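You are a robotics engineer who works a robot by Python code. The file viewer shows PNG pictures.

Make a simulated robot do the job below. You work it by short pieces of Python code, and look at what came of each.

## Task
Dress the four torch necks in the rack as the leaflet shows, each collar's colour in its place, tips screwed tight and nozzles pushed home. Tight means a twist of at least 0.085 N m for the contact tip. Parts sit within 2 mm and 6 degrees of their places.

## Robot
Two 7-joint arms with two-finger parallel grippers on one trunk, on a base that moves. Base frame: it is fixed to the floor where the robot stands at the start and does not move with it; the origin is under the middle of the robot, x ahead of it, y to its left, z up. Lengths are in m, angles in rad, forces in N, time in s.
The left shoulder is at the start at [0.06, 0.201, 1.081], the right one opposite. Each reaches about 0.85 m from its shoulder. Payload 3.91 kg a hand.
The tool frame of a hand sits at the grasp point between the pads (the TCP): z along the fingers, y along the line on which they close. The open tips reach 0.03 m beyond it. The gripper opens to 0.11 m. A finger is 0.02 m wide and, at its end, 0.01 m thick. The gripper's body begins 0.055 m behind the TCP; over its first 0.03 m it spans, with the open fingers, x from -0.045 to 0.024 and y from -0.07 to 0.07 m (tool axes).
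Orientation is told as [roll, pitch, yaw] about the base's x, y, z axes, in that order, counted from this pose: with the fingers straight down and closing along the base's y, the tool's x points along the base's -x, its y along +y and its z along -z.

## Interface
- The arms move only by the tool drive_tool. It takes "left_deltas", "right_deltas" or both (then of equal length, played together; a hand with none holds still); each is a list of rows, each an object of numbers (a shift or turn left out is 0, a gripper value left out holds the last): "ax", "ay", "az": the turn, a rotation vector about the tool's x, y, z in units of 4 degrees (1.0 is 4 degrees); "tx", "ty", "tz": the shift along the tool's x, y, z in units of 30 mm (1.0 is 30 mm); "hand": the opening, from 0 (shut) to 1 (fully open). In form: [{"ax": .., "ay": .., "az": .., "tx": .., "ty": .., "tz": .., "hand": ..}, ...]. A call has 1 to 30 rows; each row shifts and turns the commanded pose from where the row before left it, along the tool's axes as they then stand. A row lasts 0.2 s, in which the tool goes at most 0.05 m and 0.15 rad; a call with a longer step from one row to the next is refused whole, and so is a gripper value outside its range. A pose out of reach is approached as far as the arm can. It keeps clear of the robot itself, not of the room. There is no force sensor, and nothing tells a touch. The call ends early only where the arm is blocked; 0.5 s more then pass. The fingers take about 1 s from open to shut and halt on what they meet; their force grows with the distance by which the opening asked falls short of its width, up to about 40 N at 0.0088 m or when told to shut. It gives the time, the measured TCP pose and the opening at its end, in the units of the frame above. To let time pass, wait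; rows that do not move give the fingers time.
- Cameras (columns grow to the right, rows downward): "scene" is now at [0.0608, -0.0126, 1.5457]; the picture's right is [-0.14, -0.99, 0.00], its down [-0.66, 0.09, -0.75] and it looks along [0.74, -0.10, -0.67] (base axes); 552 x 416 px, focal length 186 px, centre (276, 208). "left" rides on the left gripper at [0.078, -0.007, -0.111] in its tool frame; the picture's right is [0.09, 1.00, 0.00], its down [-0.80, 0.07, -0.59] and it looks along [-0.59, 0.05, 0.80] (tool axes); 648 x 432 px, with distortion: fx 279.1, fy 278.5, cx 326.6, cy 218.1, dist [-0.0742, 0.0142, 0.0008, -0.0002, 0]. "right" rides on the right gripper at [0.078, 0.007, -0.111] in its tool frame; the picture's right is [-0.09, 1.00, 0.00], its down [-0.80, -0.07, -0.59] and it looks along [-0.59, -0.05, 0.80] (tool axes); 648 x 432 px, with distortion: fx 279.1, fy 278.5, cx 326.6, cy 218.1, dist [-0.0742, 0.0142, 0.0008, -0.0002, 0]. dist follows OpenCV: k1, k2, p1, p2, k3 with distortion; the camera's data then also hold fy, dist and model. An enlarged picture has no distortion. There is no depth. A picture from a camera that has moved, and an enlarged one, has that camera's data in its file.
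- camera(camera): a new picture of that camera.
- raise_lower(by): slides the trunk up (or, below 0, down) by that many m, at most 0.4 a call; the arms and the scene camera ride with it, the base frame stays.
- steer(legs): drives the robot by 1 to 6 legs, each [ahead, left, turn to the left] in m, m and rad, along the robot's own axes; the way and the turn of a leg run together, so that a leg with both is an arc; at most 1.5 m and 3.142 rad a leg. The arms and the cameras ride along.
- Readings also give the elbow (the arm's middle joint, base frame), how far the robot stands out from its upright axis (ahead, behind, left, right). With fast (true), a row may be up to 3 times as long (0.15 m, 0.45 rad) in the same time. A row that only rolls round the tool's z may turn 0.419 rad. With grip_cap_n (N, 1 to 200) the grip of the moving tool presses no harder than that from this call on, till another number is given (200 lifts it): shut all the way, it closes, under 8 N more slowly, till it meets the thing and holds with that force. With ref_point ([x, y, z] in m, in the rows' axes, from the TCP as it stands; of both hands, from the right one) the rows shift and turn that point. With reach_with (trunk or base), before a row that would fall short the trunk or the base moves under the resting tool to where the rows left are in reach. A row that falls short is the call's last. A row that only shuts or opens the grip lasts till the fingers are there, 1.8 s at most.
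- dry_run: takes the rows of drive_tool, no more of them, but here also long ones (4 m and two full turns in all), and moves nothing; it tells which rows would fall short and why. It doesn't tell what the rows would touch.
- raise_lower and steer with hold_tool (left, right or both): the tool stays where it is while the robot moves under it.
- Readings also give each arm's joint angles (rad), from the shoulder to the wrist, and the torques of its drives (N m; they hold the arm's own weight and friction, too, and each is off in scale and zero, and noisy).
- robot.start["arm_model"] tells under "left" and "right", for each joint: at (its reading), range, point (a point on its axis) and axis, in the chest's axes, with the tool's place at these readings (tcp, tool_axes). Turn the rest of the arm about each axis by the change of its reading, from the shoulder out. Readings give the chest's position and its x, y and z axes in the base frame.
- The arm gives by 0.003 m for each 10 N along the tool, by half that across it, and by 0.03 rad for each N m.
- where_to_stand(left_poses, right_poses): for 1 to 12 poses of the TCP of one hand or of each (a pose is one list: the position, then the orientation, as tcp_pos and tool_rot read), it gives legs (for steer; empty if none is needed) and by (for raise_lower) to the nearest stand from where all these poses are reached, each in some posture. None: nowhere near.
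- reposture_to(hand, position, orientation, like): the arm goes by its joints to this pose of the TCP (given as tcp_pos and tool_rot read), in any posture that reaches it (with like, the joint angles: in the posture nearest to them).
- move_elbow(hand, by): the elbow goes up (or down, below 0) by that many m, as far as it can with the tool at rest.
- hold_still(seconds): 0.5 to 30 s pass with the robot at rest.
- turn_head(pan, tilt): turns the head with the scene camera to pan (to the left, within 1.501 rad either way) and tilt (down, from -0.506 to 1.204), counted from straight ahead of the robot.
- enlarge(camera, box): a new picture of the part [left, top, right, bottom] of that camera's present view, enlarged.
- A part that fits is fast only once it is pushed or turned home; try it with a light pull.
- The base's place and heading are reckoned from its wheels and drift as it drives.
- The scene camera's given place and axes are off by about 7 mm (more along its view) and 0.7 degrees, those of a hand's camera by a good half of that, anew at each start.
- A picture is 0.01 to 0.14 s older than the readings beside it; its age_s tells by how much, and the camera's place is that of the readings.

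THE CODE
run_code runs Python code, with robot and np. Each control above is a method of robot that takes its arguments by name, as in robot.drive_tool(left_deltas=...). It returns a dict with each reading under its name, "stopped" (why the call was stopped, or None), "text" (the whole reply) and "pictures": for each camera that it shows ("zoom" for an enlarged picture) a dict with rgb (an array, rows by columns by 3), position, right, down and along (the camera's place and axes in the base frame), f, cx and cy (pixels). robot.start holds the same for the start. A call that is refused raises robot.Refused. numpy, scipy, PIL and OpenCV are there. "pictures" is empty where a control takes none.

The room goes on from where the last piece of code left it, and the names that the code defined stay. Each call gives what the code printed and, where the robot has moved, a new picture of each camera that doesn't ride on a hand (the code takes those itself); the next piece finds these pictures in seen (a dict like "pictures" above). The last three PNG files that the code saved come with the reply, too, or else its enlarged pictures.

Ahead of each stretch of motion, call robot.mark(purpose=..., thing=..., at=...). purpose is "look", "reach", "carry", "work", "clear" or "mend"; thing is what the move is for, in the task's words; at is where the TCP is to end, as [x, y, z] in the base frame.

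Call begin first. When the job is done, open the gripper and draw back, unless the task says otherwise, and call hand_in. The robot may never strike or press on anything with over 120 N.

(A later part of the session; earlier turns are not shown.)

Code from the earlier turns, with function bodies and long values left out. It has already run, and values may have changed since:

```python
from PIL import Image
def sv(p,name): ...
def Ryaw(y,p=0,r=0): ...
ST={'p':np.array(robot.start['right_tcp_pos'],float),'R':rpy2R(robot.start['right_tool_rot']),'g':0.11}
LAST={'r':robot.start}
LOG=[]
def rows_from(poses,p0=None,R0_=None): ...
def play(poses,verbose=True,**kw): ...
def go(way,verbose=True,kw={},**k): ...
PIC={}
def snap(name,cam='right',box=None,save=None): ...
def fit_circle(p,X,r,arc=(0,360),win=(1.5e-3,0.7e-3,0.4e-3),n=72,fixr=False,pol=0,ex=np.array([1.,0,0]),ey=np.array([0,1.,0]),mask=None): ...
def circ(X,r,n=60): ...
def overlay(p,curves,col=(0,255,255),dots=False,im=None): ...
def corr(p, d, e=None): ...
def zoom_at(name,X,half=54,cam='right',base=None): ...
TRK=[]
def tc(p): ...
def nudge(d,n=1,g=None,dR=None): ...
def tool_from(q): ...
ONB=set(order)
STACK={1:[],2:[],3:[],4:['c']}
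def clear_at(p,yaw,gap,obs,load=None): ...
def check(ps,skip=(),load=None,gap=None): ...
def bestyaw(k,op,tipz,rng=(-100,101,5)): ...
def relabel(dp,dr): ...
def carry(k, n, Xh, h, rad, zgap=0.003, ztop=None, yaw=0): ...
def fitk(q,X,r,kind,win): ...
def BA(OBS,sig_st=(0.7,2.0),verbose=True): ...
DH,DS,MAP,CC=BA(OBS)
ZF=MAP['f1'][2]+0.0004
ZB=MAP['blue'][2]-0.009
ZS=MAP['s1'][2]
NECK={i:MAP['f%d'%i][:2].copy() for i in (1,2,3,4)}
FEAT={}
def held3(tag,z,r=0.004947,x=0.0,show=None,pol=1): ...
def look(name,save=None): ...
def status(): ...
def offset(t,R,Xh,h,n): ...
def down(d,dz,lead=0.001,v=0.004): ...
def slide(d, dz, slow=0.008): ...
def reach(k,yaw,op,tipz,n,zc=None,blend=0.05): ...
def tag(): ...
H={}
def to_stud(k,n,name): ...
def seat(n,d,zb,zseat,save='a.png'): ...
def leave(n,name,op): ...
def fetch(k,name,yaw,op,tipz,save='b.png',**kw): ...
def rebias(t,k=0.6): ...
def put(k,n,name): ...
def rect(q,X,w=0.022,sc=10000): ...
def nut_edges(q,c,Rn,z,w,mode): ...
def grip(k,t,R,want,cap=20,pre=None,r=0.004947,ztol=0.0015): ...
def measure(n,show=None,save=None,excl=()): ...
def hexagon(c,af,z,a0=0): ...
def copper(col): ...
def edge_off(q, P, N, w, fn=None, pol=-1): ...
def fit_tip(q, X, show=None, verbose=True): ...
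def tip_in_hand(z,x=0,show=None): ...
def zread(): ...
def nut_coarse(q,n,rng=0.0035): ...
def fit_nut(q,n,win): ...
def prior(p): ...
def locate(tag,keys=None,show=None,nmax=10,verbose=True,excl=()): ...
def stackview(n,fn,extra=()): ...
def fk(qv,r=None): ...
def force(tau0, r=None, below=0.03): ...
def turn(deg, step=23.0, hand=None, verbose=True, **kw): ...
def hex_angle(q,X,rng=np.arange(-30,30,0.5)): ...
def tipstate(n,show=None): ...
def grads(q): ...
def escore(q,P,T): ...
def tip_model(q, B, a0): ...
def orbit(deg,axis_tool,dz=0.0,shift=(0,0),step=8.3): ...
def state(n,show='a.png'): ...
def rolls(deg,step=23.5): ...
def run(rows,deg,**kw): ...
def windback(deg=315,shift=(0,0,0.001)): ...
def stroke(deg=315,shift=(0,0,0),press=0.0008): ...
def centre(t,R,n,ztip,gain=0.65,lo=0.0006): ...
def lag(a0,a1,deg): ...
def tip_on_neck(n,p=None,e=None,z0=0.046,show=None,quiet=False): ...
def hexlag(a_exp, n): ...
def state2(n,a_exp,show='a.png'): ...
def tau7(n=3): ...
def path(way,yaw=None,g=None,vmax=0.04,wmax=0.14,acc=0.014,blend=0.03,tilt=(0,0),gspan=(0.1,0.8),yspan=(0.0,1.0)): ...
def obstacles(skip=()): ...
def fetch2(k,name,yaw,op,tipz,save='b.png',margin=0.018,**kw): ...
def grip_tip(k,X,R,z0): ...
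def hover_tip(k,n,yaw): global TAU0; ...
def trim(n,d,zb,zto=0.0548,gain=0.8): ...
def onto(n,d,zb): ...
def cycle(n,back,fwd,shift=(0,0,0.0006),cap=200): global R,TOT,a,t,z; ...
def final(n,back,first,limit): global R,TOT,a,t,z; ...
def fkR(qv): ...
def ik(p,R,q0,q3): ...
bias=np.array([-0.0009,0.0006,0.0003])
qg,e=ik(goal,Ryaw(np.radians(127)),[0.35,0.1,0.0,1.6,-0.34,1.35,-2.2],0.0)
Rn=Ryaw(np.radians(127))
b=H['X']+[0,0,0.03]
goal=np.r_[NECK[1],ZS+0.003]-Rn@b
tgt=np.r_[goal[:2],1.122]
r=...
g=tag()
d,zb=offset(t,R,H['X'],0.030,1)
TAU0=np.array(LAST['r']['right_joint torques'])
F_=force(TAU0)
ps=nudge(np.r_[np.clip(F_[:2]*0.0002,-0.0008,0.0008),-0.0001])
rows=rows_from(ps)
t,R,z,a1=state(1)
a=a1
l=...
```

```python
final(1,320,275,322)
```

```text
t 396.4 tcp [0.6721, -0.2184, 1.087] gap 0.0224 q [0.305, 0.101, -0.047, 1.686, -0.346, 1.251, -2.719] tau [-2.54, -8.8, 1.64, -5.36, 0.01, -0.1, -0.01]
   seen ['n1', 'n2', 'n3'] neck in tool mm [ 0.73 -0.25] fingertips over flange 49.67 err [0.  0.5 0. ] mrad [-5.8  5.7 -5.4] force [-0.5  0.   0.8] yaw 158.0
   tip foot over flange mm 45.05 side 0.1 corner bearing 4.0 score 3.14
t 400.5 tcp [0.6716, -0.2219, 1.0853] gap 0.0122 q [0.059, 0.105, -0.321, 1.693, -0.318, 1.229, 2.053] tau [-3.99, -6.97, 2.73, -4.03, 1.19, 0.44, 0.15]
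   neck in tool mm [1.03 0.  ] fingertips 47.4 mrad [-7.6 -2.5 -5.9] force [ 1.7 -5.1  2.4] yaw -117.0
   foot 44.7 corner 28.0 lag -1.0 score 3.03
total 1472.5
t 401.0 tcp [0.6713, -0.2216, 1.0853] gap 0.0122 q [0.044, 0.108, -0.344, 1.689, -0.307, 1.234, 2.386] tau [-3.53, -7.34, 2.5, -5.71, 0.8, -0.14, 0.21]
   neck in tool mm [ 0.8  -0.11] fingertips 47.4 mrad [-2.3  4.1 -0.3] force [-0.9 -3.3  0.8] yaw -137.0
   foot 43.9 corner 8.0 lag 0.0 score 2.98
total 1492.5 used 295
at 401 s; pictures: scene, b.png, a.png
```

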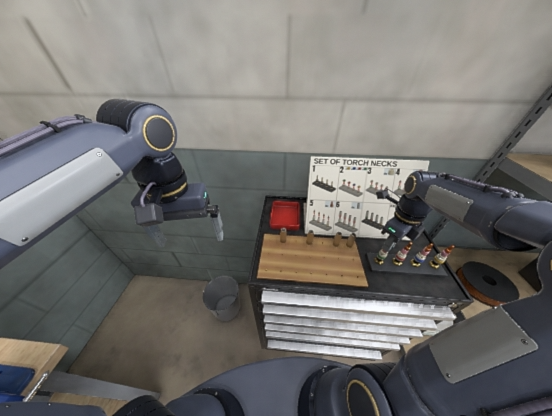

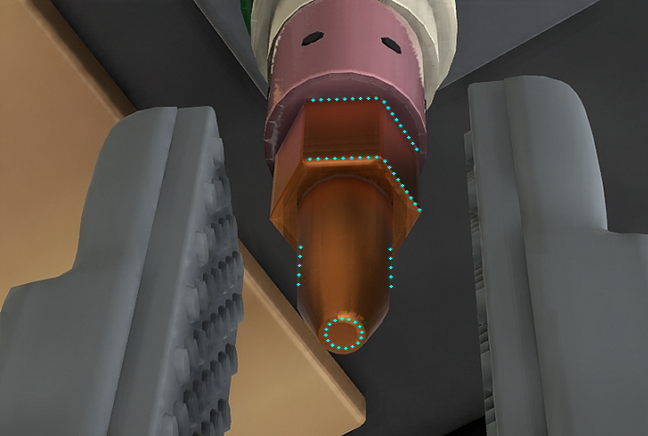

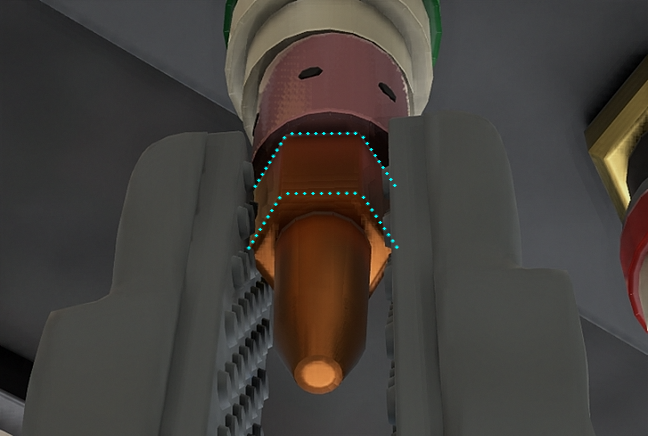

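```python
leave(1,'contact tip',0.024); FEAT.pop('s1')
for k in ['z4','z3','z2','z1']: print(k,MAP[k],bestyaw(k,0.036,0.02,(-60,31,15)))
t,R=fetch2('z4','nozzle',-35,0.036,0.020,blend=0.03,margin=0.015)
b=tc(PIC['cur']); g=tag(); snap(g+'_z',box=[230,120,410,270],save='a.png')
```

```text
z4 [ 0.7375 -0.1366  1.0275] [(-60, 21.1), (-45, 14.6), (-30, 6.5), (-15, 2.5), (0, 4.3), (15, 3.5), (30, 3.5)]
z3 [ 0.734  -0.0867  1.0275] [(-60, 21.8), (-45, 14.6), (-30, 6.5), (-15, 2.5), (0, 4.3), (15, 3.5), (30, 3.5)]
z2 [0.7275 0.0131 1.0275] [(-60, 35.0), (-45, 28.7), (-30, 23.8), (-15, 21.5), (0, 22.7), (15, 22.5), (30, 21.6)]
z1 [0.7206 0.113  1.0275] [(-60, 34.6), (-45, 28.9), (-30, 23.4), (-15, 21.0), (0, 22.2), (15, 22.1), (30, 21.1)]
18 rows; clearance {'n1': 4.7, 'z3': 9.0}
t 405.8 tcp [0.7355, -0.1344, 1.0161] gap 0.0352 q [0.166, 0.393, -0.049, 1.614, -0.368, 1.091, 0.866] tau [-4.42, -10.98, 1.79, -4.89, 0.01, -0.1, 0.06]
T235 seen ['n1'] rms 0.13 e-e0 [-0.6 -0.1  0.1 -0.1  0.3 -0.3] 
   tool [ 0.7361 -0.1351  1.0166] err mm [-1.32  1.46  0.74] mrad [-3.3  6.3 -7.7]
   part top in tool mm [ -1.8883  -0.4953 -10.9251]
at 406 s; pictures: scene, b.png, a.png
```

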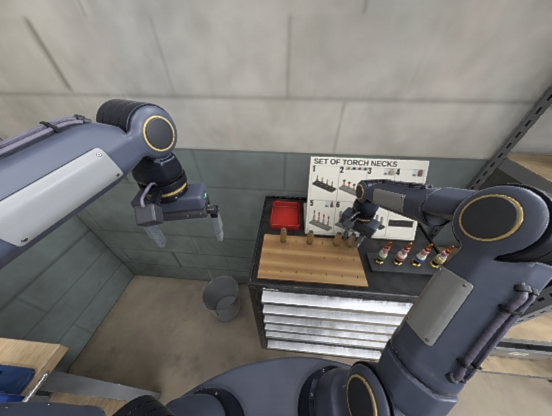

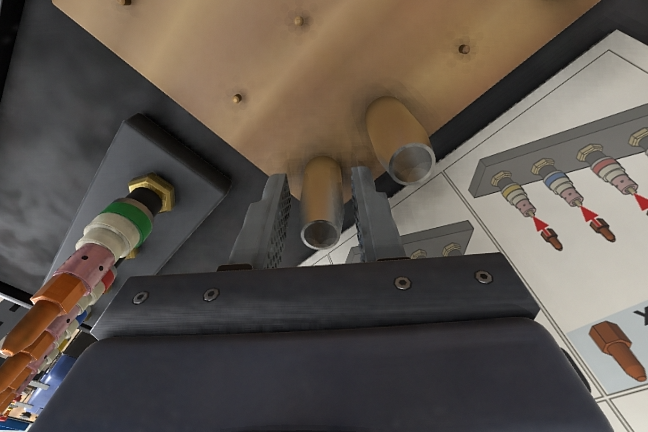

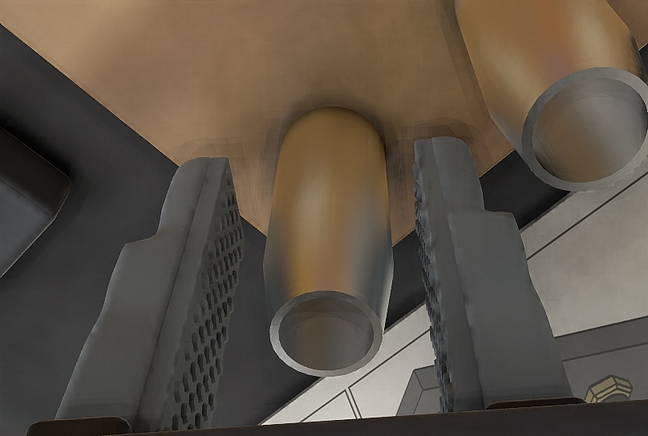

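```python
q=corr(PIC[g+'_z'],DH,PIC['cur']['e']); X0=MAP['z4']; d=X0-q['position']; az=np.degrees(np.arctan2(d[1],d[0]))
fo=fit_circle(q,X0,0.0089,win=(1.2e-3,0.7e-3,0.35e-3)); fi=fit_circle(q,fo['X'],0.0074,win=(0.6e-3,0.35e-3))
fb=fit_circle(q,np.r_[fo['X'][:2],ZB],0.0115,arc=(az+100,az+260),win=(1.5e-3,0.8e-3,0.4e-3))
for f in (fo,fi,fb): print(f['X'],round(f['r']*1e3,2),round(f['med'],3))
v=np.array([d[0],d[1],0]); v/=np.linalg.norm(v); sd=np.array([-v[1],v[0],0])
for s in (1,-1):
    P=np.r_[fo['X'][:2],ZB]+s*sd*0.0115+np.outer(np.linspace(0.004,0.06,15),[0,0,1]); so,_=edge_off(q,P,np.tile(s*sd,(15,1)),0.002); print(np.round(11.5+so*1e3,2))
Image.fromarray(overlay(q,[circ(f['X'],f['r']) for f in (fo,fi,fb)])).save('a.png')
```

```text
[ 0.7386 -0.1364  1.0275] 8.99 0.012
[ 0.7386 -0.1363  1.0275] 7.59 0.012
[ 0.7377 -0.1355  0.9658] 10.6 0.059
[11.78 11.78 11.72 11.76 11.77 11.89 11.82 11.74 11.79 11.84 11.53 11.03 10.49  9.92  9.96]
[11.76 11.72 11.78 11.74 11.63 11.71 11.76 13.07 11.72 11.74 11.59 11.04 10.48  9.93 11.73]
at 406 s; pictures: a.png
```

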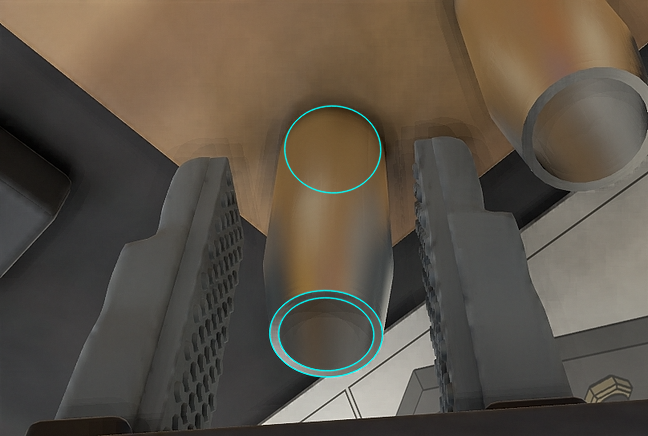

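```python
NZ=dict(h=0.0617,r=0.00899,rb=0.01165)
def noz_in_hand(zt,x=0.0,show=None):
    g=tag(); q=tc(snap(g+'_z',box=[248,140,398,264][:3]+[264])); 
    q=tc(snap(g+'_z',box=[233,144,413,264])); X0=np.array([x,-0.0003,zt])
    fo=fit_circle(q,X0,NZ['r'],win=(1.5e-3,0.7e-3,0.35e-3),fixr=True); fo=fit_circle(q,fo['X'],NZ['r'],win=(0.4e-3,0.3e-3))
    fb=fit_circle(q,fo['X']+[0,0,NZ['h']],NZ['rb'],arc=(-55,65),win=(1.2e-3,0.6e-3,0.35e-3),fixr=True)
    o=q['position']; print('nozzle top',np.round(fo['X']*1e3,2),'r',round(fo['r']*1e3,2),'by size',np.round((o+(fo['X']-o)*NZ['r']/fo['r'])*1e3,2),'foot',np.round(fb['X']*1e3,2),'med',round(fo['med'],3),round(fb['med'],3))
    if show: Image.fromarray(overlay(q,[circ(fo['X'],fo['r']),circ(fb['X'],fb['r'])])).save(show)
    return fo['X'],fb['X']
def grip_noz(k,t,R):
    zt=float(t[2]-MAP[k][2]); Xt,Xb=noz_in_hand(zt,float((R.T@(MAP[k]-t))[0]))
    d=R@np.array([0.7*Xt[0] if abs(Xt[0])>0.0015 else 0,0.7*(Xt[1]+0.0003) if abs(Xt[1]+0.0003)>0.0008 else 0,0])
    ps=nudge(d,g=0.031); ps.append((ps[-1][0],ps[-1][1],0.0)); play(ps,grip_cap_n=200)
    g=tag(); look(g); t,R=locate(g,verbose=False); zt=0.5*zt+0.5*float(t[2]-MAP[k][2])
    Xt,Xb=noz_in_hand(zt,Xt[0]*0.3); H.update(k=k,zt=zt,X=Xt,h=NZ['h'])
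def white_centre(n):
    g=tag(); X=np.r_[NECK[n],ZF+0.0265]; q=corr(zoom_at(g+'_w',X),DH,PIC['cur']['e']); d=X-q['position']; az=np.degrees(np.arctan2(d[1],d[0]))
    f=fit_circle(q,X,0.00915,arc=(az+105,az+255),win=(0.9e-3,0.5e-3,0.3e-3),fixr=True); print('   insulator off pin mm',np.round((f['X']-X)[:2]*1e3,2),round(f['med'],3))
    return f['X'][:2],overlay(q,[circ(f['X'],f['r'])])
def noz_state(n,show='a.png',save=None):
    g=tag(); look(g,save); t,R=locate(g); Xt,Xb=noz_in_hand(H['zt'],H['X'][0],show=show)
    bot=t+R@Xb; d=NECK[n]-bot[:2]; print('   foot over flange mm',round((bot[2]-ZF)*1e3,2),'to go xy mm',np.round(d*1e3,2),'force',force(TAU0,below=0.05)); return d,bot[2],Xt,Xb
def hover_noz(k,n):
    global TAU0
    ONB.discard(k); b=H['X']+[0,0,NZ['h']]; goal=np.r_[NECK[n],ZF+0.075+0.003]-Ryaw(0)@b; p=ST['p']
    zc=max(goal[2]+0.016,max(o[3] for o in obstacles())+0.011+b[2])
    ps=path([(p[0],p[1],zc),(goal[0],goal[1],zc),goal],yaw=0,blend=0.05,yspan=(0.15,0.8))
    c=check(ps,skip=('n%d'%n,),load=(0.0117,b[2]),gap=0.022); print(len(ps),'rows; clearance',c); c.pop('peg',0); assert min(c.values())>2
    robot.mark(purpose='carry',thing='nozzle',at=[*NECK[n],ZF+0.0185+b[2]]); play(ps); ST['yaw']=ST['yaw_next']
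    TAU0=np.array(LAST['r']['right_joint torques']); return noz_state(n,save='b.png')
grip_noz('z4',t,R)
d,zb,Xt,Xb=hover_noz('z4',4); wc,im=white_centre(4); Image.fromarray(im).save('c.png')
```

```text
nozzle top [ -2.74   0.34 -10.92] r 9.01 by size [ -2.55   0.36 -11.15] foot [-3.09  1.15 50.78] med 0.012 0.047
t 406.5 tcp [0.7379, -0.136, 1.0158] gap 0.0224 q [0.166, 0.4, -0.049, 1.604, -0.367, 1.096, 0.864] tau [-4.12, -11.76, 2.01, -4.73, -0.01, -0.08, 0.05]
nozzle top [ -0.75  -0.3  -11.37] r 8.99 by size [ -0.79  -0.31 -11.32] foot [-1.25  0.1  50.33] med 0.012 0.058
13 rows; clearance {'peg': -5.7, 'z3': 14.6, 'n3': 18.9, 'n2': 24.3}
t 410.3 tcp [0.6833, -0.3989, 1.1395] gap 0.0224 q [0.604, 0.223, -0.201, 1.196, -0.199, 1.477, -0.503] tau [-2.89, -11.56, 1.04, -5.94, 0.0, -0.13, 0.09]
T240 seen ['n4', 'n3', 'n2', 'n1'] rms 0.53 e-e0 [-0.2  0.8 -0.5  0.4  0.2 -0.2] 
   tool [ 0.6839 -0.398   1.1394] err mm [-2.36  1.84  3.44] mrad [ 1.7  2.8 -5.3]
nozzle top [ -0.79  -0.31 -11.37] r 8.99 by size [ -0.82  -0.31 -11.33] foot [-1.06 -0.3  50.33] med 0.012 0.024
   foot over flange mm 81.44 to go xy mm [ 2.19 -1.93] force [-0. -0. -0.]
   insulator off pin mm [-0.2  -0.23] 0.02
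at 410 s; pictures: scene, b.png, a.png, c.png
```

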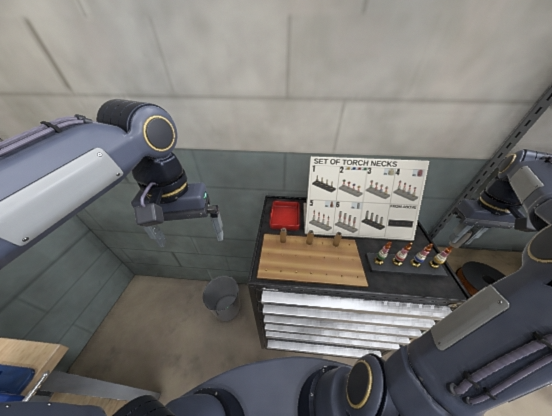

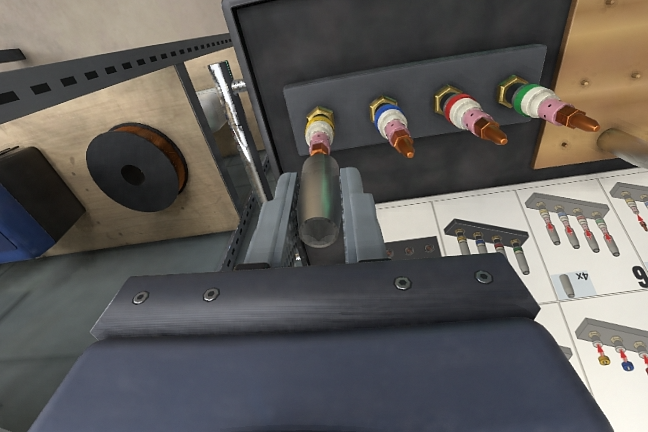

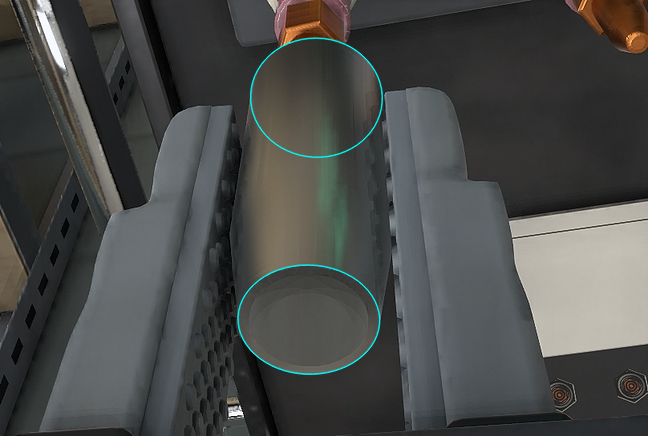

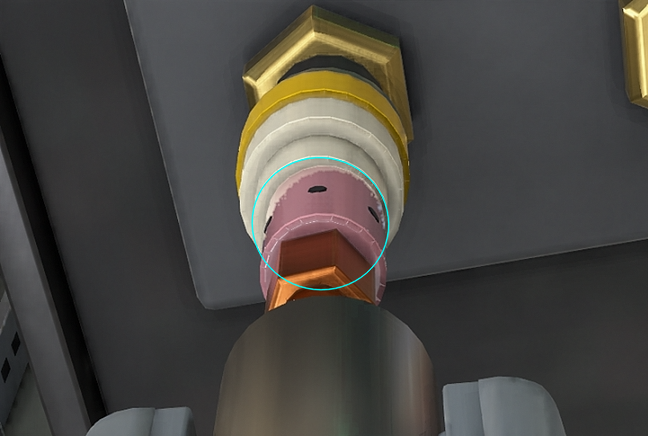

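```python
def lower(dxy,dz,v=0.008):
    p=ST['p']; go([p+[dxy[0],dxy[1],-min(0.006,dz*0.3)],p+[dxy[0],dxy[1],-dz]],vmax=v,acc=0.004,blend=0.004)
WO=wc-NECK[4]
lower((d+WO)*0.85,zb-ZF-0.049)
d,zb,Xt,Xb=noz_state(4); TAU0=np.array(LAST['r']['right_joint torques']); wc,im=white_centre(4); Image.fromarray(im).save('c.png')
```

```text
t 412.1 tcp [0.6857, -0.4001, 1.1047] gap 0.0224 q [0.623, 0.25, -0.209, 1.269, -0.188, 1.374, -0.508] tau [-2.7, -12.31, 0.76, -5.73, 0.01, -0.09, 0.03]
T243 seen ['n4', 'n3', 'n2', 'n1'] rms 0.61 e-e0 [-0.6  0.7 -0.9  0.1  0.6  0. ] 
   tool [ 0.6865 -0.3997  1.1039] err mm [-1.44  2.04  0.4 ] mrad [ 1.6  2.  -6.2]
nozzle top [ -0.79  -0.3  -11.37] r 8.98 by size [ -0.85  -0.31 -11.3 ] foot [-1.05 -0.3  50.33] med 0.012 0.024
   foot over flange mm 45.96 to go xy mm [-0.44 -0.29] force [ 0.3 -0.1 -0.3]
   insulator off pin mm [-0.31 -0.2 ] 0.024
at 412 s; pictures: scene, a.png, c.png
```

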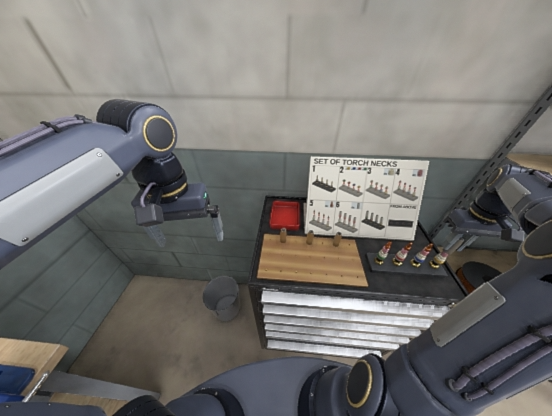

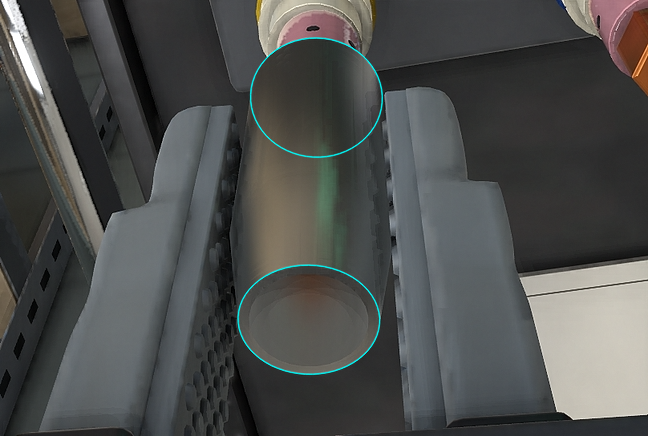

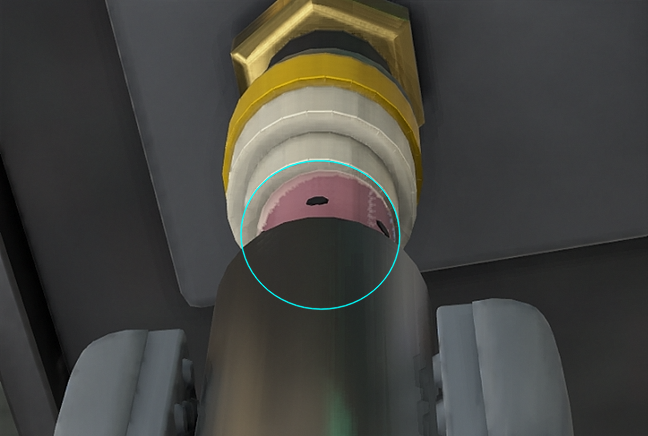

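```python
WO=(WO+wc-NECK[4])/2
lower((d+WO)*0.7,zb-ZF-0.0295,v=0.006)
d,zb,Xt,Xb=noz_state(4); print(np.round((d+WO)*1e3,2)); zoom_at('V',np.r_[NECK[4],ZF+0.02]); sv(PIC['V'],'c.png')
```

```text
t 413.4 tcp [0.684, -0.4003, 1.0901] gap 0.0224 q [0.632, 0.257, -0.213, 1.302, -0.183, 1.332, -0.511] tau [-1.57, -10.02, 0.09, -4.78, -0.01, -0.23, -0.04]
T246 seen ['n4', 'n3', 'n2', 'n1'] rms 0.19 e-e0 [ 0.4  0.5 -0.2  0.3 -0.2 -0.3] 
   tool [ 0.6852 -0.4002  1.0902] err mm [-2.23  1.85  3.16] mrad [ 2.2  1.3 -5.6]
nozzle top [ -0.79  -0.31 -11.37] r 8.99 by size [ -0.83  -0.31 -11.32] foot [-1.06 -0.24 50.33] med 0.013 0.023
   foot over flange mm 32.27 to go xy mm [0.79 0.16] force [-0.4  0.6  4.9]
[ 0.53 -0.05]
at 413 s; pictures: scene, a.png, c.png
```

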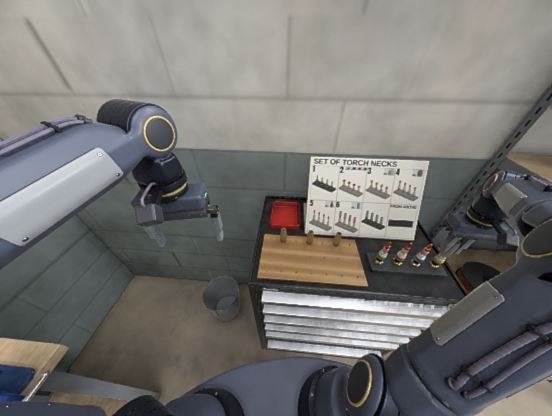

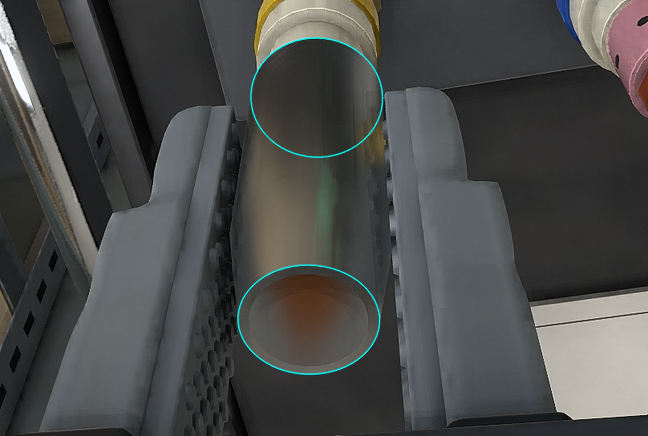

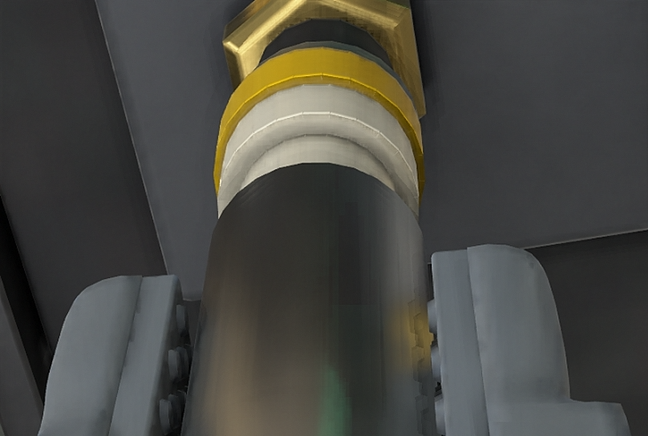

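```python
robot.mark(purpose='work',thing='nozzle',at=[*NECK[4],ZF+0.0185+0.0503])
play(nudge([0.0005,0,-0.0005])+nudge([0.0005,0,-0.0018])+nudge([0.0005,0,-0.003]))
d,zb,Xt,Xb=noz_state(4); print(np.round((d+WO)*1e3,2)); zoom_at('V',np.r_[NECK[4],ZF+0.02]); sv(PIC['V'],'c.png')
```

```text
t 414.2 tcp [0.685, -0.4004, 1.0902] gap 0.0224 q [0.63, 0.257, -0.213, 1.307, -0.185, 1.323, -0.51] tau [-1.98, -8.27, 0.4, -2.65, 0.0, -0.16, 0.06]
T248 seen ['n4', 'n3', 'n2', 'n1'] rms 0.22 e-e0 [-0.3  0.2 -0.8 -0.2  0.3  0.1] 
   tool [ 0.6852 -0.4002  1.089 ] err mm [-2.71  1.87  4.96] mrad [ 0.3 -0.5 -6.9]
nozzle top [ -0.79  -0.3  -11.37] r 8.98 by size [ -0.86  -0.31 -11.29] foot [-1.07 -0.2  50.33] med 0.01 0.018
   foot over flange mm 31.07 to go xy mm [0.67 0.2 ] force [-0.2  0.1  9.9]
[ 0.42 -0.02]
at 414 s; pictures: scene, a.png, c.png
```

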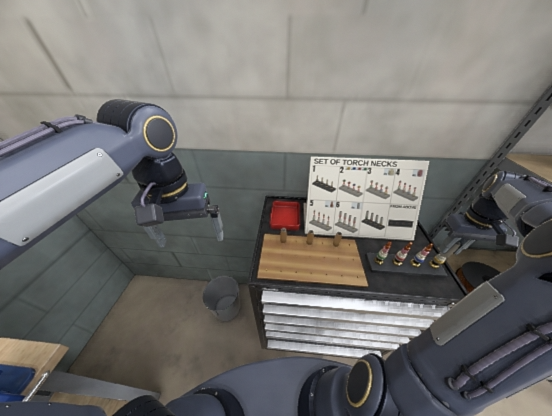

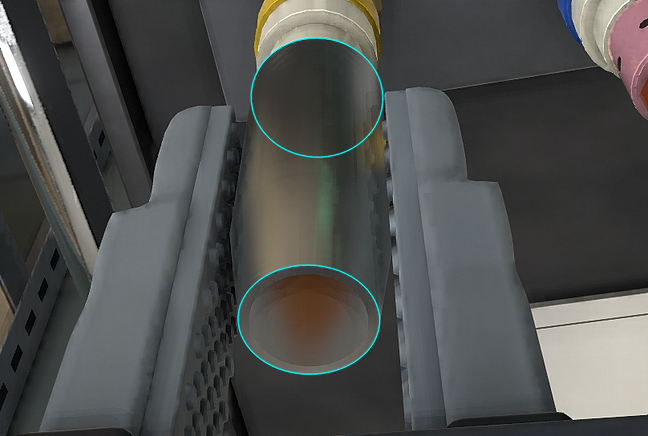

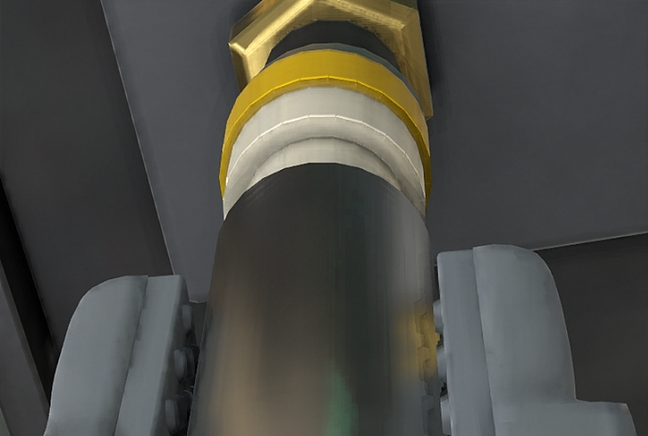

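```python
play([x for k in (1,2,3) for x in nudge([0,0,-0.004*k/3])])
d,zb,Xt,Xb=noz_state(4); print(np.round((d+WO)*1e3,2)); zoom_at('V',np.r_[NECK[4],ZF+0.02]); sv(PIC['V'],'c.png')
```

```text
t 415.1 tcp [0.6852, -0.4001, 1.0843] gap 0.0224 q [0.634, 0.26, -0.213, 1.316, -0.183, 1.309, -0.51] tau [-1.97, -8.78, 0.45, -3.07, -0.01, -0.17, 0.03]
T250 seen ['n4', 'n3', 'n2', 'n1'] rms 0.11 e-e0 [-0.2  0.5 -0.3  0.2  0.2  0.1] 
   tool [ 0.6855 -0.4002  1.084 ] err mm [-2.44  1.83  3.99] mrad [ 0.9 -1.3 -6.7]
nozzle top [ -0.81  -0.3  -11.37] r 8.99 by size [ -0.84  -0.3  -11.33] foot [-1.06 -0.18 50.33] med 0.014 0.014
   foot over flange mm 26.09 to go xy mm [0.37 0.19] force [-0.3  0.1  8.7]
[ 0.11 -0.03]
at 415 s; pictures: scene, a.png, c.png
```

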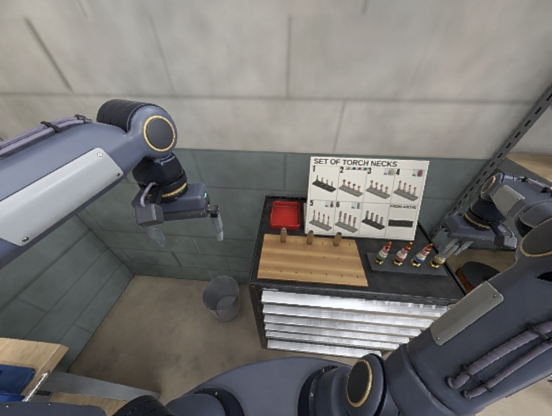

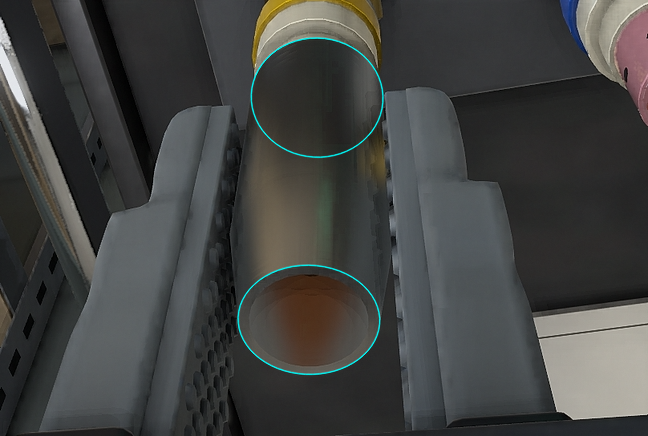

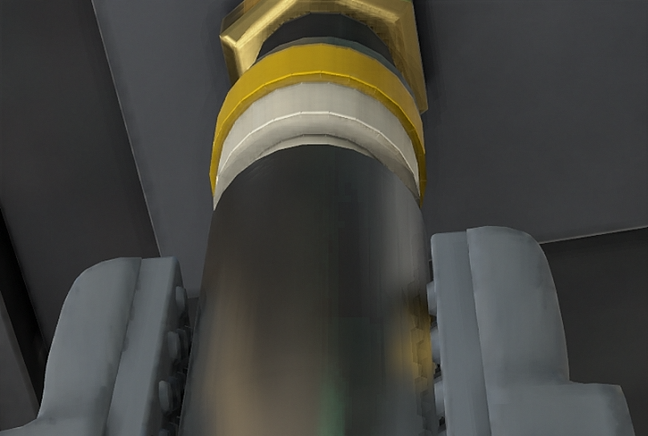

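```python
play([x for z_ in (0.002,0.005,0.0075,0.0095,0.011,0.012) for x in nudge([0,0,-z_])])
d,zb,Xt,Xb=noz_state(4); zoom_at('V',np.r_[NECK[4],ZF+0.02]); sv(PIC['V'],'c.png')
```

```text
t 416.4 tcp [0.685, -0.3997, 1.0751] gap 0.0224 q [0.637, 0.269, -0.215, 1.333, -0.182, 1.283, -0.51] tau [-1.92, -6.89, 0.62, -2.4, 0.08, -0.1, 0.08]
T252 seen ['n4', 'n3', 'n2', 'n1'] rms 0.18 e-e0 [ 0.5  0.1 -0.4 -0.1 -0.2 -0.4] 
   tool [ 0.686  -0.4001  1.075 ] err mm [-1.98  1.98  7.01] mrad [-0.6 -1.6 -7. ]
nozzle top [ -0.83  -0.31 -11.37] r 8.98 by size [ -0.9   -0.32 -11.28] foot [-1.06 -0.24 50.33] med 0.012 0.017
   foot over flange mm 17.11 to go xy mm [-0.1   0.18] force [-0.3 -0.3 11.6]
at 416 s; pictures: scene, a.png, c.png
```

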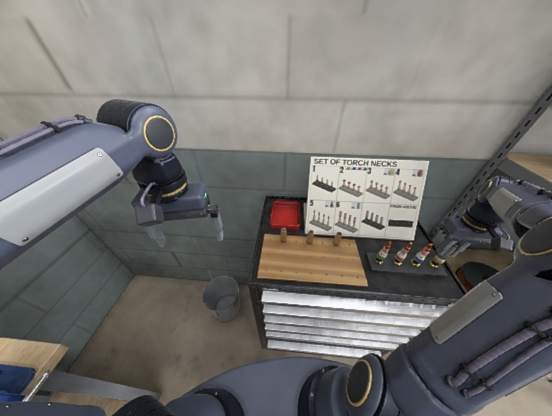

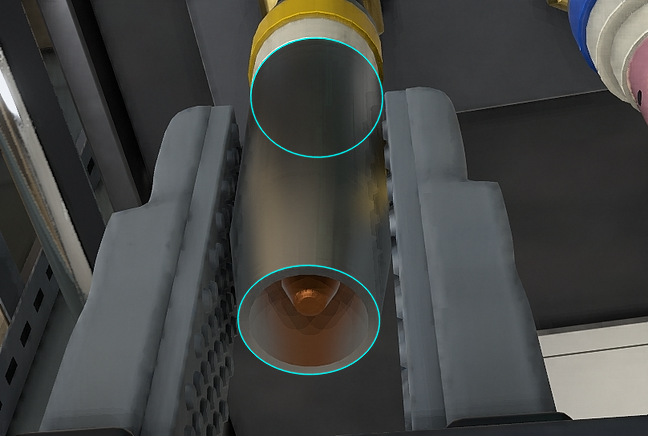

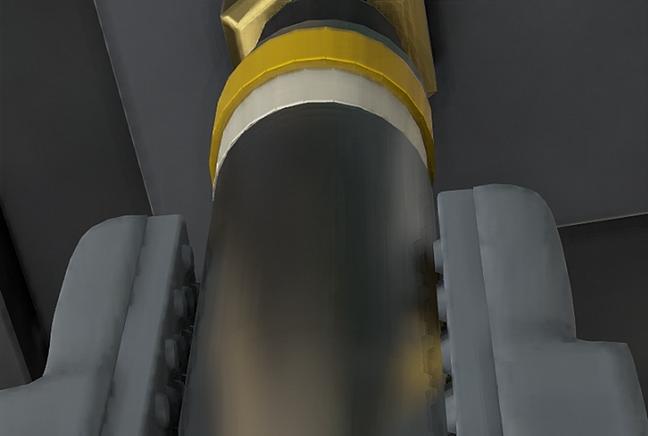

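```python
play(nudge([0,0,-0.0013])+nudge([0,0,-0.0025]))
d,zb2,Xt,Xb=noz_state(4); zoom_at('V',np.r_[NECK[4],ZF+0.02]); sv(PIC['V'],'c.png'); print((zb-zb2)*1e3)
```

```text
t 417.0 tcp [0.685, -0.3997, 1.0751] gap 0.0224 q [0.635, 0.269, -0.216, 1.335, -0.182, 1.279, -0.506] tau [-1.59, -4.21, 0.67, -0.01, 0.52, 0.01, 0.0]
T254 seen ['n4', 'n3', 'n2', 'n1'] rms 0.2 e-e0 [ 0.3  0.3 -0.4  0.1 -0.1 -0.3] 
   tool [ 0.686  -0.4     1.0749] err mm [-1.98  2.    9.36] mrad [-1.5 -3.2 -9.3]
nozzle top [ -0.91  -0.33 -11.37] r 8.98 by size [ -0.99  -0.34 -11.26] foot [-1.01 -0.27 50.33] med 0.009 0.011
   foot over flange mm 16.97 to go xy mm [-0.15  0.23] force [-0.7 -2.  18.3]
0.1437138502031754
at 417 s; pictures: scene, a.png, c.png
```

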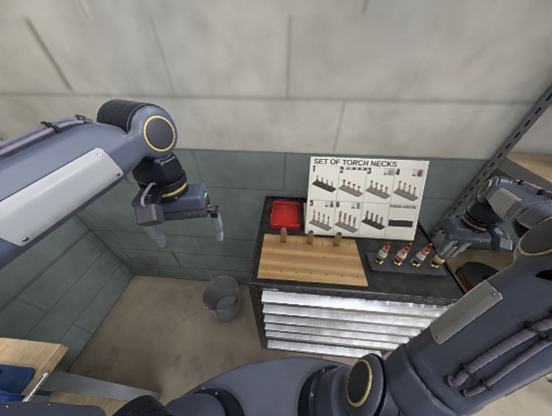

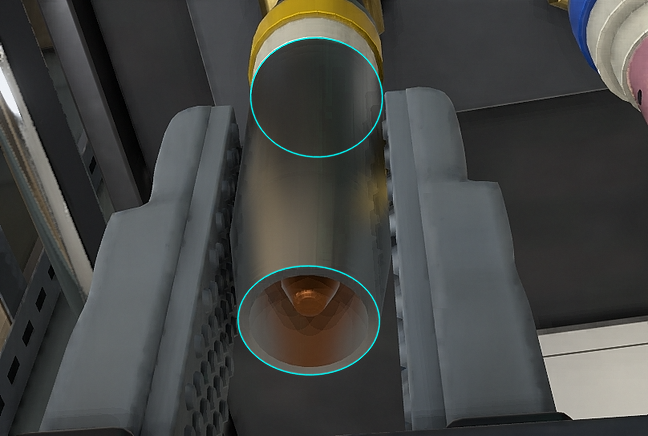

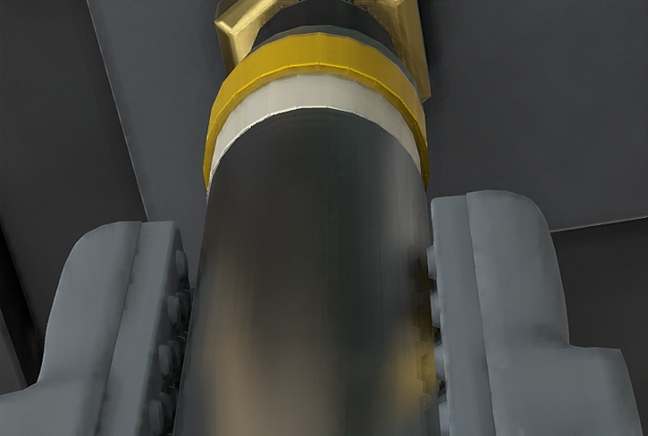

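```python
def off_noz(n,err):
    robot.mark(purpose='clear',thing='nozzle',at=[*NECK[n],1.135])
    ps=nudge([0,0,err*0.5])+nudge([0,0,err]); ps.append((ps[-1][0],ps[-1][1],0.035)); play(ps,verbose=False); STACK[n].append('z')
off_noz(4,0.006)
relabel([-0.0018,0.0017,0.0015],[0.0015,0.002,-0.006])
t,R=fetch2('z3','nozzle',0,0.036,0.020,blend=0.03,margin=0.015)
```

```text
15 rows; clearance {'n4': -0.1, 'n3': 21.0, 'n2': 22.5, 'peg': 23.3}
Traceback (most recent call last):
  File "code120", line 6, in <module>
    t,R=fetch2('z3','nozzle',0,0.036,0.020,blend=0.03,margin=0.015)
        ~~~~~~^^^^^^^^^^^^^^^^^^^^^^^^^^^^^^^^^^^^^^^^^^^^^^^^^^^^^
  File "code87", line 43, in fetch2
    c=check(ps,skip=(k,)); print(len(ps),'rows; clearance',c); assert min(c.values())>2
                                                                      ^^^^^^^^^^^^^^^^^
AssertionError
at 418 s; pictures: scene
```

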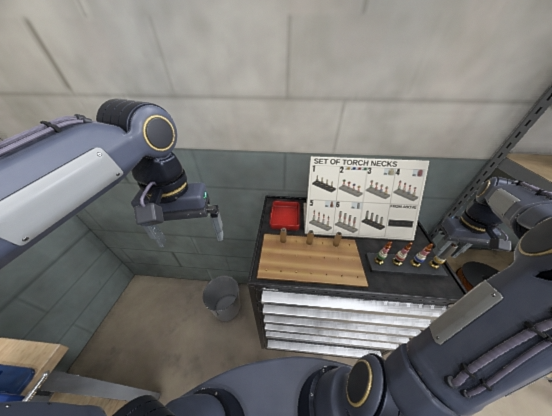

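```python
t,R=fetch2('z3','nozzle',0,0.036,0.020,blend=0.03,margin=0.026)
```

```text
16 rows; clearance {'n4': 4.0, 'peg': 23.3, 'n3': 32.0, 'n2': 33.1}
t 421.7 tcp [0.7322, -0.085, 1.0134] gap 0.0351 q [0.126, 0.429, 0.047, 1.627, -0.421, 1.094, 0.41] tau [-4.92, -11.27, 2.16, -5.19, 0.02, 0.06, 0.04]
T256 seen ['n1'] rms 0.16 e-e0 [-0.4 -0.7  0.7 -0.6  0.1 -0.2] 
   tool [ 0.7329 -0.0863  1.0143] err mm [-1.11  0.34 -1.52] mrad [-2.  -0.2 -3.5]
   part top in tool mm [ -1.1111  -0.3584 -13.1736]
at 422 s; pictures: scene, b.png
```

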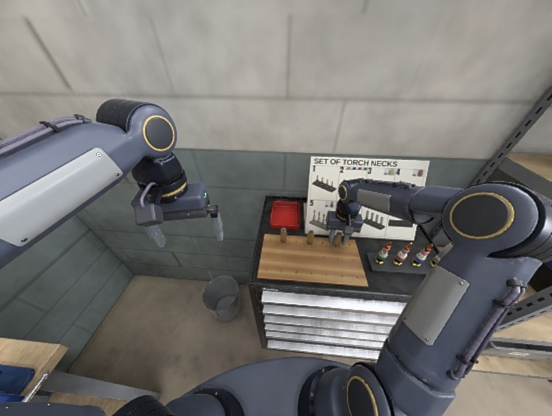

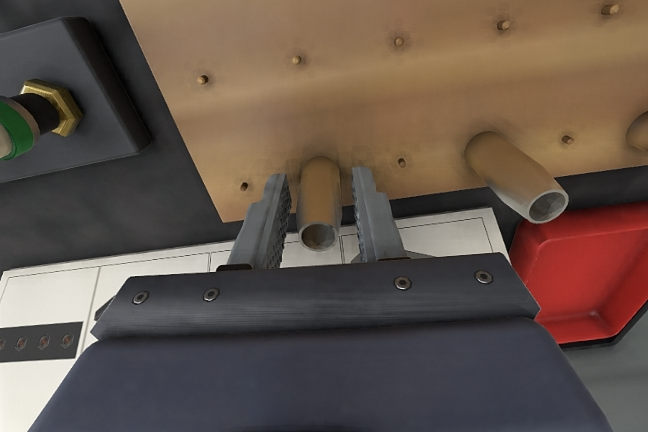

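```python
def noz_on(k,n,t,R):
    global WO,TAU0
    grip_noz(k,t,R); d,zb,Xt,Xb=hover_noz(k,n); wc,im=white_centre(n); WO=np.clip(wc-NECK[n],-0.0005,0.0005)
    assert np.linalg.norm(d)<0.005
    big=np.linalg.norm(d+WO)>0.0018
    lower((d+WO)*0.8,zb-ZF-(0.049 if big else 0.038)); d,zb,Xt,Xb=noz_state(n)
    if big: lower((d+WO)*0.6,zb-ZF-0.037,v=0.006); d,zb,Xt,Xb=noz_state(n)
    TAU0=np.array(LAST['r']['right_joint torques']); print('off the insulator mm',np.round((d+WO)*1e3,2)); return d,zb
def noz_push(n,d,zb):
    robot.mark(purpose='work',thing='nozzle',at=[*NECK[n],ZF+0.017+H['zt']+NZ['h']])
    e=(d+WO)*0.55; L=zb-ZF-0.017+0.0072; zs=[0.001]; 
    while zs[-1]<L-1e-6: zs.append(min(L,zs[-1]+(0.003 if L-zs[-1]>0.006 else 0.0018)))
    play([x for z_ in zs for x in nudge([e[0],e[1],-z_])])
    d,zb,Xt,Xb=noz_state(n); zoom_at('V',np.r_[NECK[n],ZF+0.02]); sv(PIC['V'],'c.png'); return zb-ZF
d,zb=noz_on('z3',3,t,R)
```

```text
nozzle top [ -1.79  -0.63 -13.17] r 8.98 by size [ -1.86  -0.64 -13.08] foot [-1.84 -0.44 48.53] med 0.014 0.028
t 423.0 tcp [0.7352, -0.0864, 1.0149] gap 0.0226 q [0.129, 0.431, 0.049, 1.621, -0.419, 1.098, 0.4] tau [-3.93, -11.92, 2.0, -5.17, 0.08, -0.06, -0.01]
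nozzle top [ -0.84  -0.28 -12.79] r 9.0 by size [ -0.77  -0.27 -12.87] foot [-0.93 -0.33 48.91] med 0.017 0.025
13 rows; clearance {'peg': -4.3, 'n2': 19.0, 'n1': 25.0, 'n4': 31.1}
t 426.0 tcp [0.6815, -0.342, 1.1335] gap 0.0226 q [0.489, 0.15, -0.166, 1.361, -0.257, 1.421, -0.349] tau [-2.55, -10.77, 1.22, -5.84, -0.05, -0.12, 0.05]
T260 seen ['n3', 'n4', 'n2', 'n1'] rms 0.55 e-e0 [-0.4  0.3 -0.1 -0.   0.3  0.2] 
   tool [ 0.6815 -0.3419  1.1335] err mm [-0.47 -1.64 -0.94] mrad [-0.6  3.5  2.3]
nozzle top [ -0.84  -0.28 -12.79] r 8.98 by size [ -0.9   -0.29 -12.73] foot [-0.97 -0.3  48.91] med 0.013 0.019
   foot over flange mm 77.06 to go xy mm [0.51 1.69] force [-0. -0. -0.]
   insulator off pin mm [0.2  0.36] 0.018
t 427.5 tcp [0.6813, -0.3373, 1.1048] gap 0.0226 q [0.497, 0.164, -0.171, 1.435, -0.255, 1.333, -0.339] tau [-2.91, -10.82, 1.39, -5.67, -0.06, -0.12, 0.02]
T263 seen ['n3', 'n2', 'n4', 'n1'] rms 0.63 e-e0 [ 0.4 -0.1 -0.1 -0.3 -0.3 -0.1] 
   tool [ 0.682  -0.3383  1.1049] err mm [-0.56  0.37 -1.57] mrad [-1.8  3.1  1.4]
nozzle top [ -0.84  -0.29 -12.79] r 8.99 by size [ -0.87  -0.3  -12.76] foot [-0.96 -0.33 48.91] med 0.015 0.015
   foot over flange mm 48.37 to go xy mm [ 0.02 -1.87] force [-0.  -0.1  0. ]
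t 428.6 tcp [0.681, -0.3394, 1.0944] gap 0.0226 q [0.503, 0.171, -0.176, 1.456, -0.257, 1.3, -0.339] tau [-3.01, -8.88, 1.83, -4.62, 0.59, 0.23, 0.02]
T265 seen ['n3', 'n2', 'n4', 'n1'] rms 0.75 e-e0 [-0.2  0.3  0.2 -0.   0.1 -0.1] 
   tool [ 0.6818 -0.3398  1.0955] err mm [-0.82 -0.25  0.46] mrad [-6.6  0.3  0.3]
nozzle top [ -0.84  -0.28 -12.79] r 8.99 by size [ -0.86  -0.29 -12.77] foot [-0.97 -0.29 48.91] med 0.016 0.014
   foot over flange mm 39.03 to go xy mm [ 0.   -0.15] force [ 0.4 -2.8  2.8]
off the insulator mm [0.21 0.21]
at 429 s; pictures: scene, b.png, a.png
```

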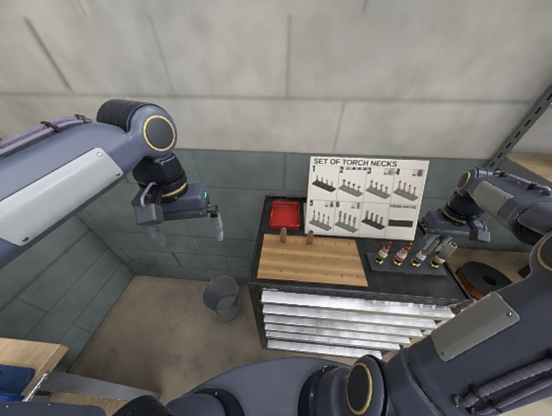

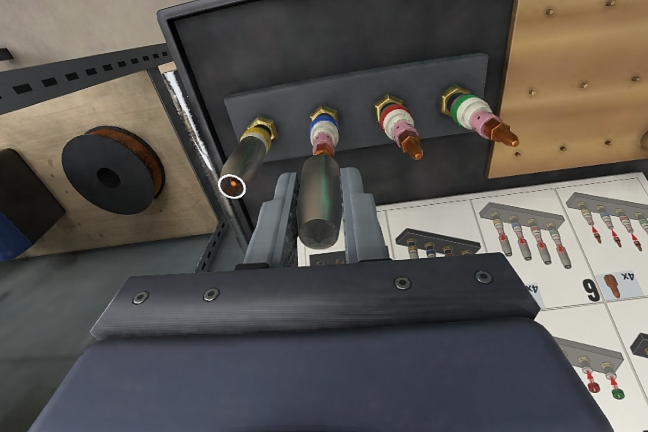

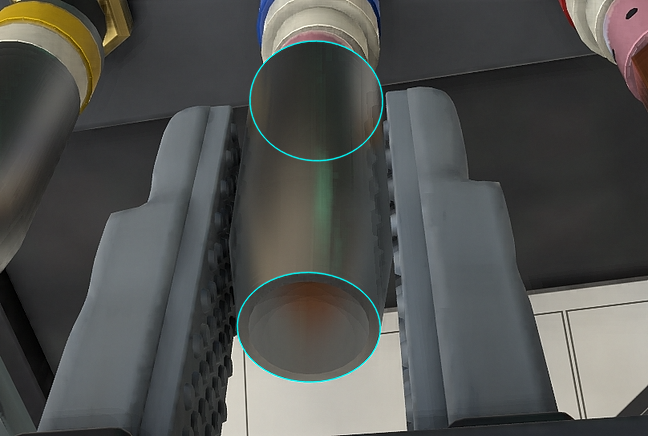

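```python
TAU0=np.array(TRK[-2]['tau'])
h=noz_push(3,np.array([0,-0.0009])-WO,zb-0.001); print(h)
```

```text
t 431.0 tcp [0.6825, -0.3392, 1.0749] gap 0.0226 q [0.517, 0.192, -0.183, 1.497, -0.25, 1.23, -0.346] tau [-0.97, -3.13, 0.32, -0.14, 0.37, 0.24, -0.04]
T267 seen ['n3', 'n4', 'n2', 'n1'] rms 0.24 e-e0 [-0.4  0.  -0.7 -0.1  0.4 -0. ] 
   tool [ 0.682  -0.3403  1.0738] err mm [-0.67 -0.21  6.95] mrad [-4.7 -4.7  0.8]
nozzle top [ -0.85  -0.31 -12.79] r 8.99 by size [ -0.86  -0.31 -12.79] foot [-0.93 -0.19 48.91] med 0.012 0.025
   foot over flange mm 17.29 to go xy mm [-0.35  0.1 ] force [ 0.7 -1.8 18.2]
0.017290218120434186
at 431 s; pictures: scene, a.png, c.png
```

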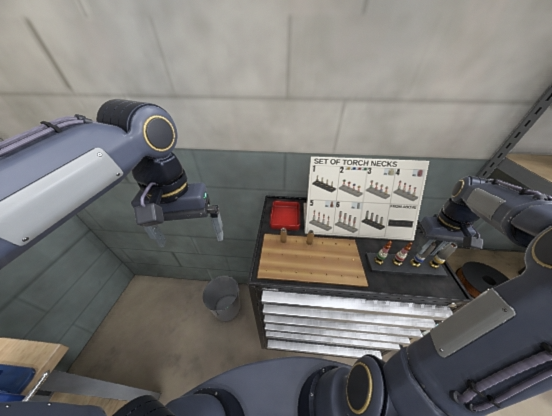

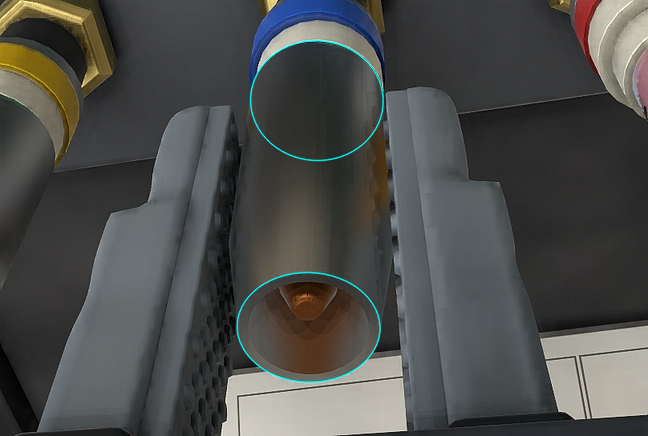

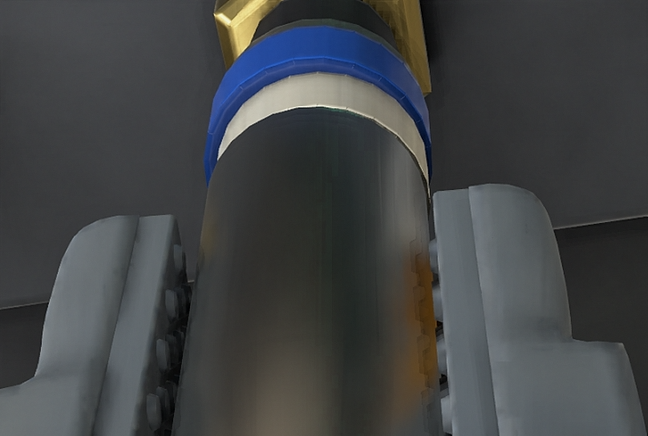

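```python
off_noz(3,0.006); relabel([-0.0006,0,-0.0008],[0,0,0])
t,R=fetch2('z2','nozzle',0,0.036,0.020,blend=0.03,margin=0.026)
```

```text
17 rows; clearance {'n3': 3.4, 'peg': 22.7, 'n2': 32.0, 'n1': 32.5}
t 435.9 tcp [0.7261, 0.0136, 1.0167] gap 0.0357 q [-0.04, 0.538, 0.117, 1.576, -0.456, 1.131, 0.654] tau [-4.94, -11.29, 2.31, -4.48, -0.08, -0.11, 0.05]
T269 seen [] rms None e-e0 [0. 0. 0. 0. 0. 0.] 
   tool [0.7255 0.0129 1.0165] err mm [-2.04 -0.21  0.68] mrad [-4.9  3.  -0.6]
   part top in tool mm [ -2.0046   0.1559 -10.9849]
at 436 s; pictures: scene, b.png
```

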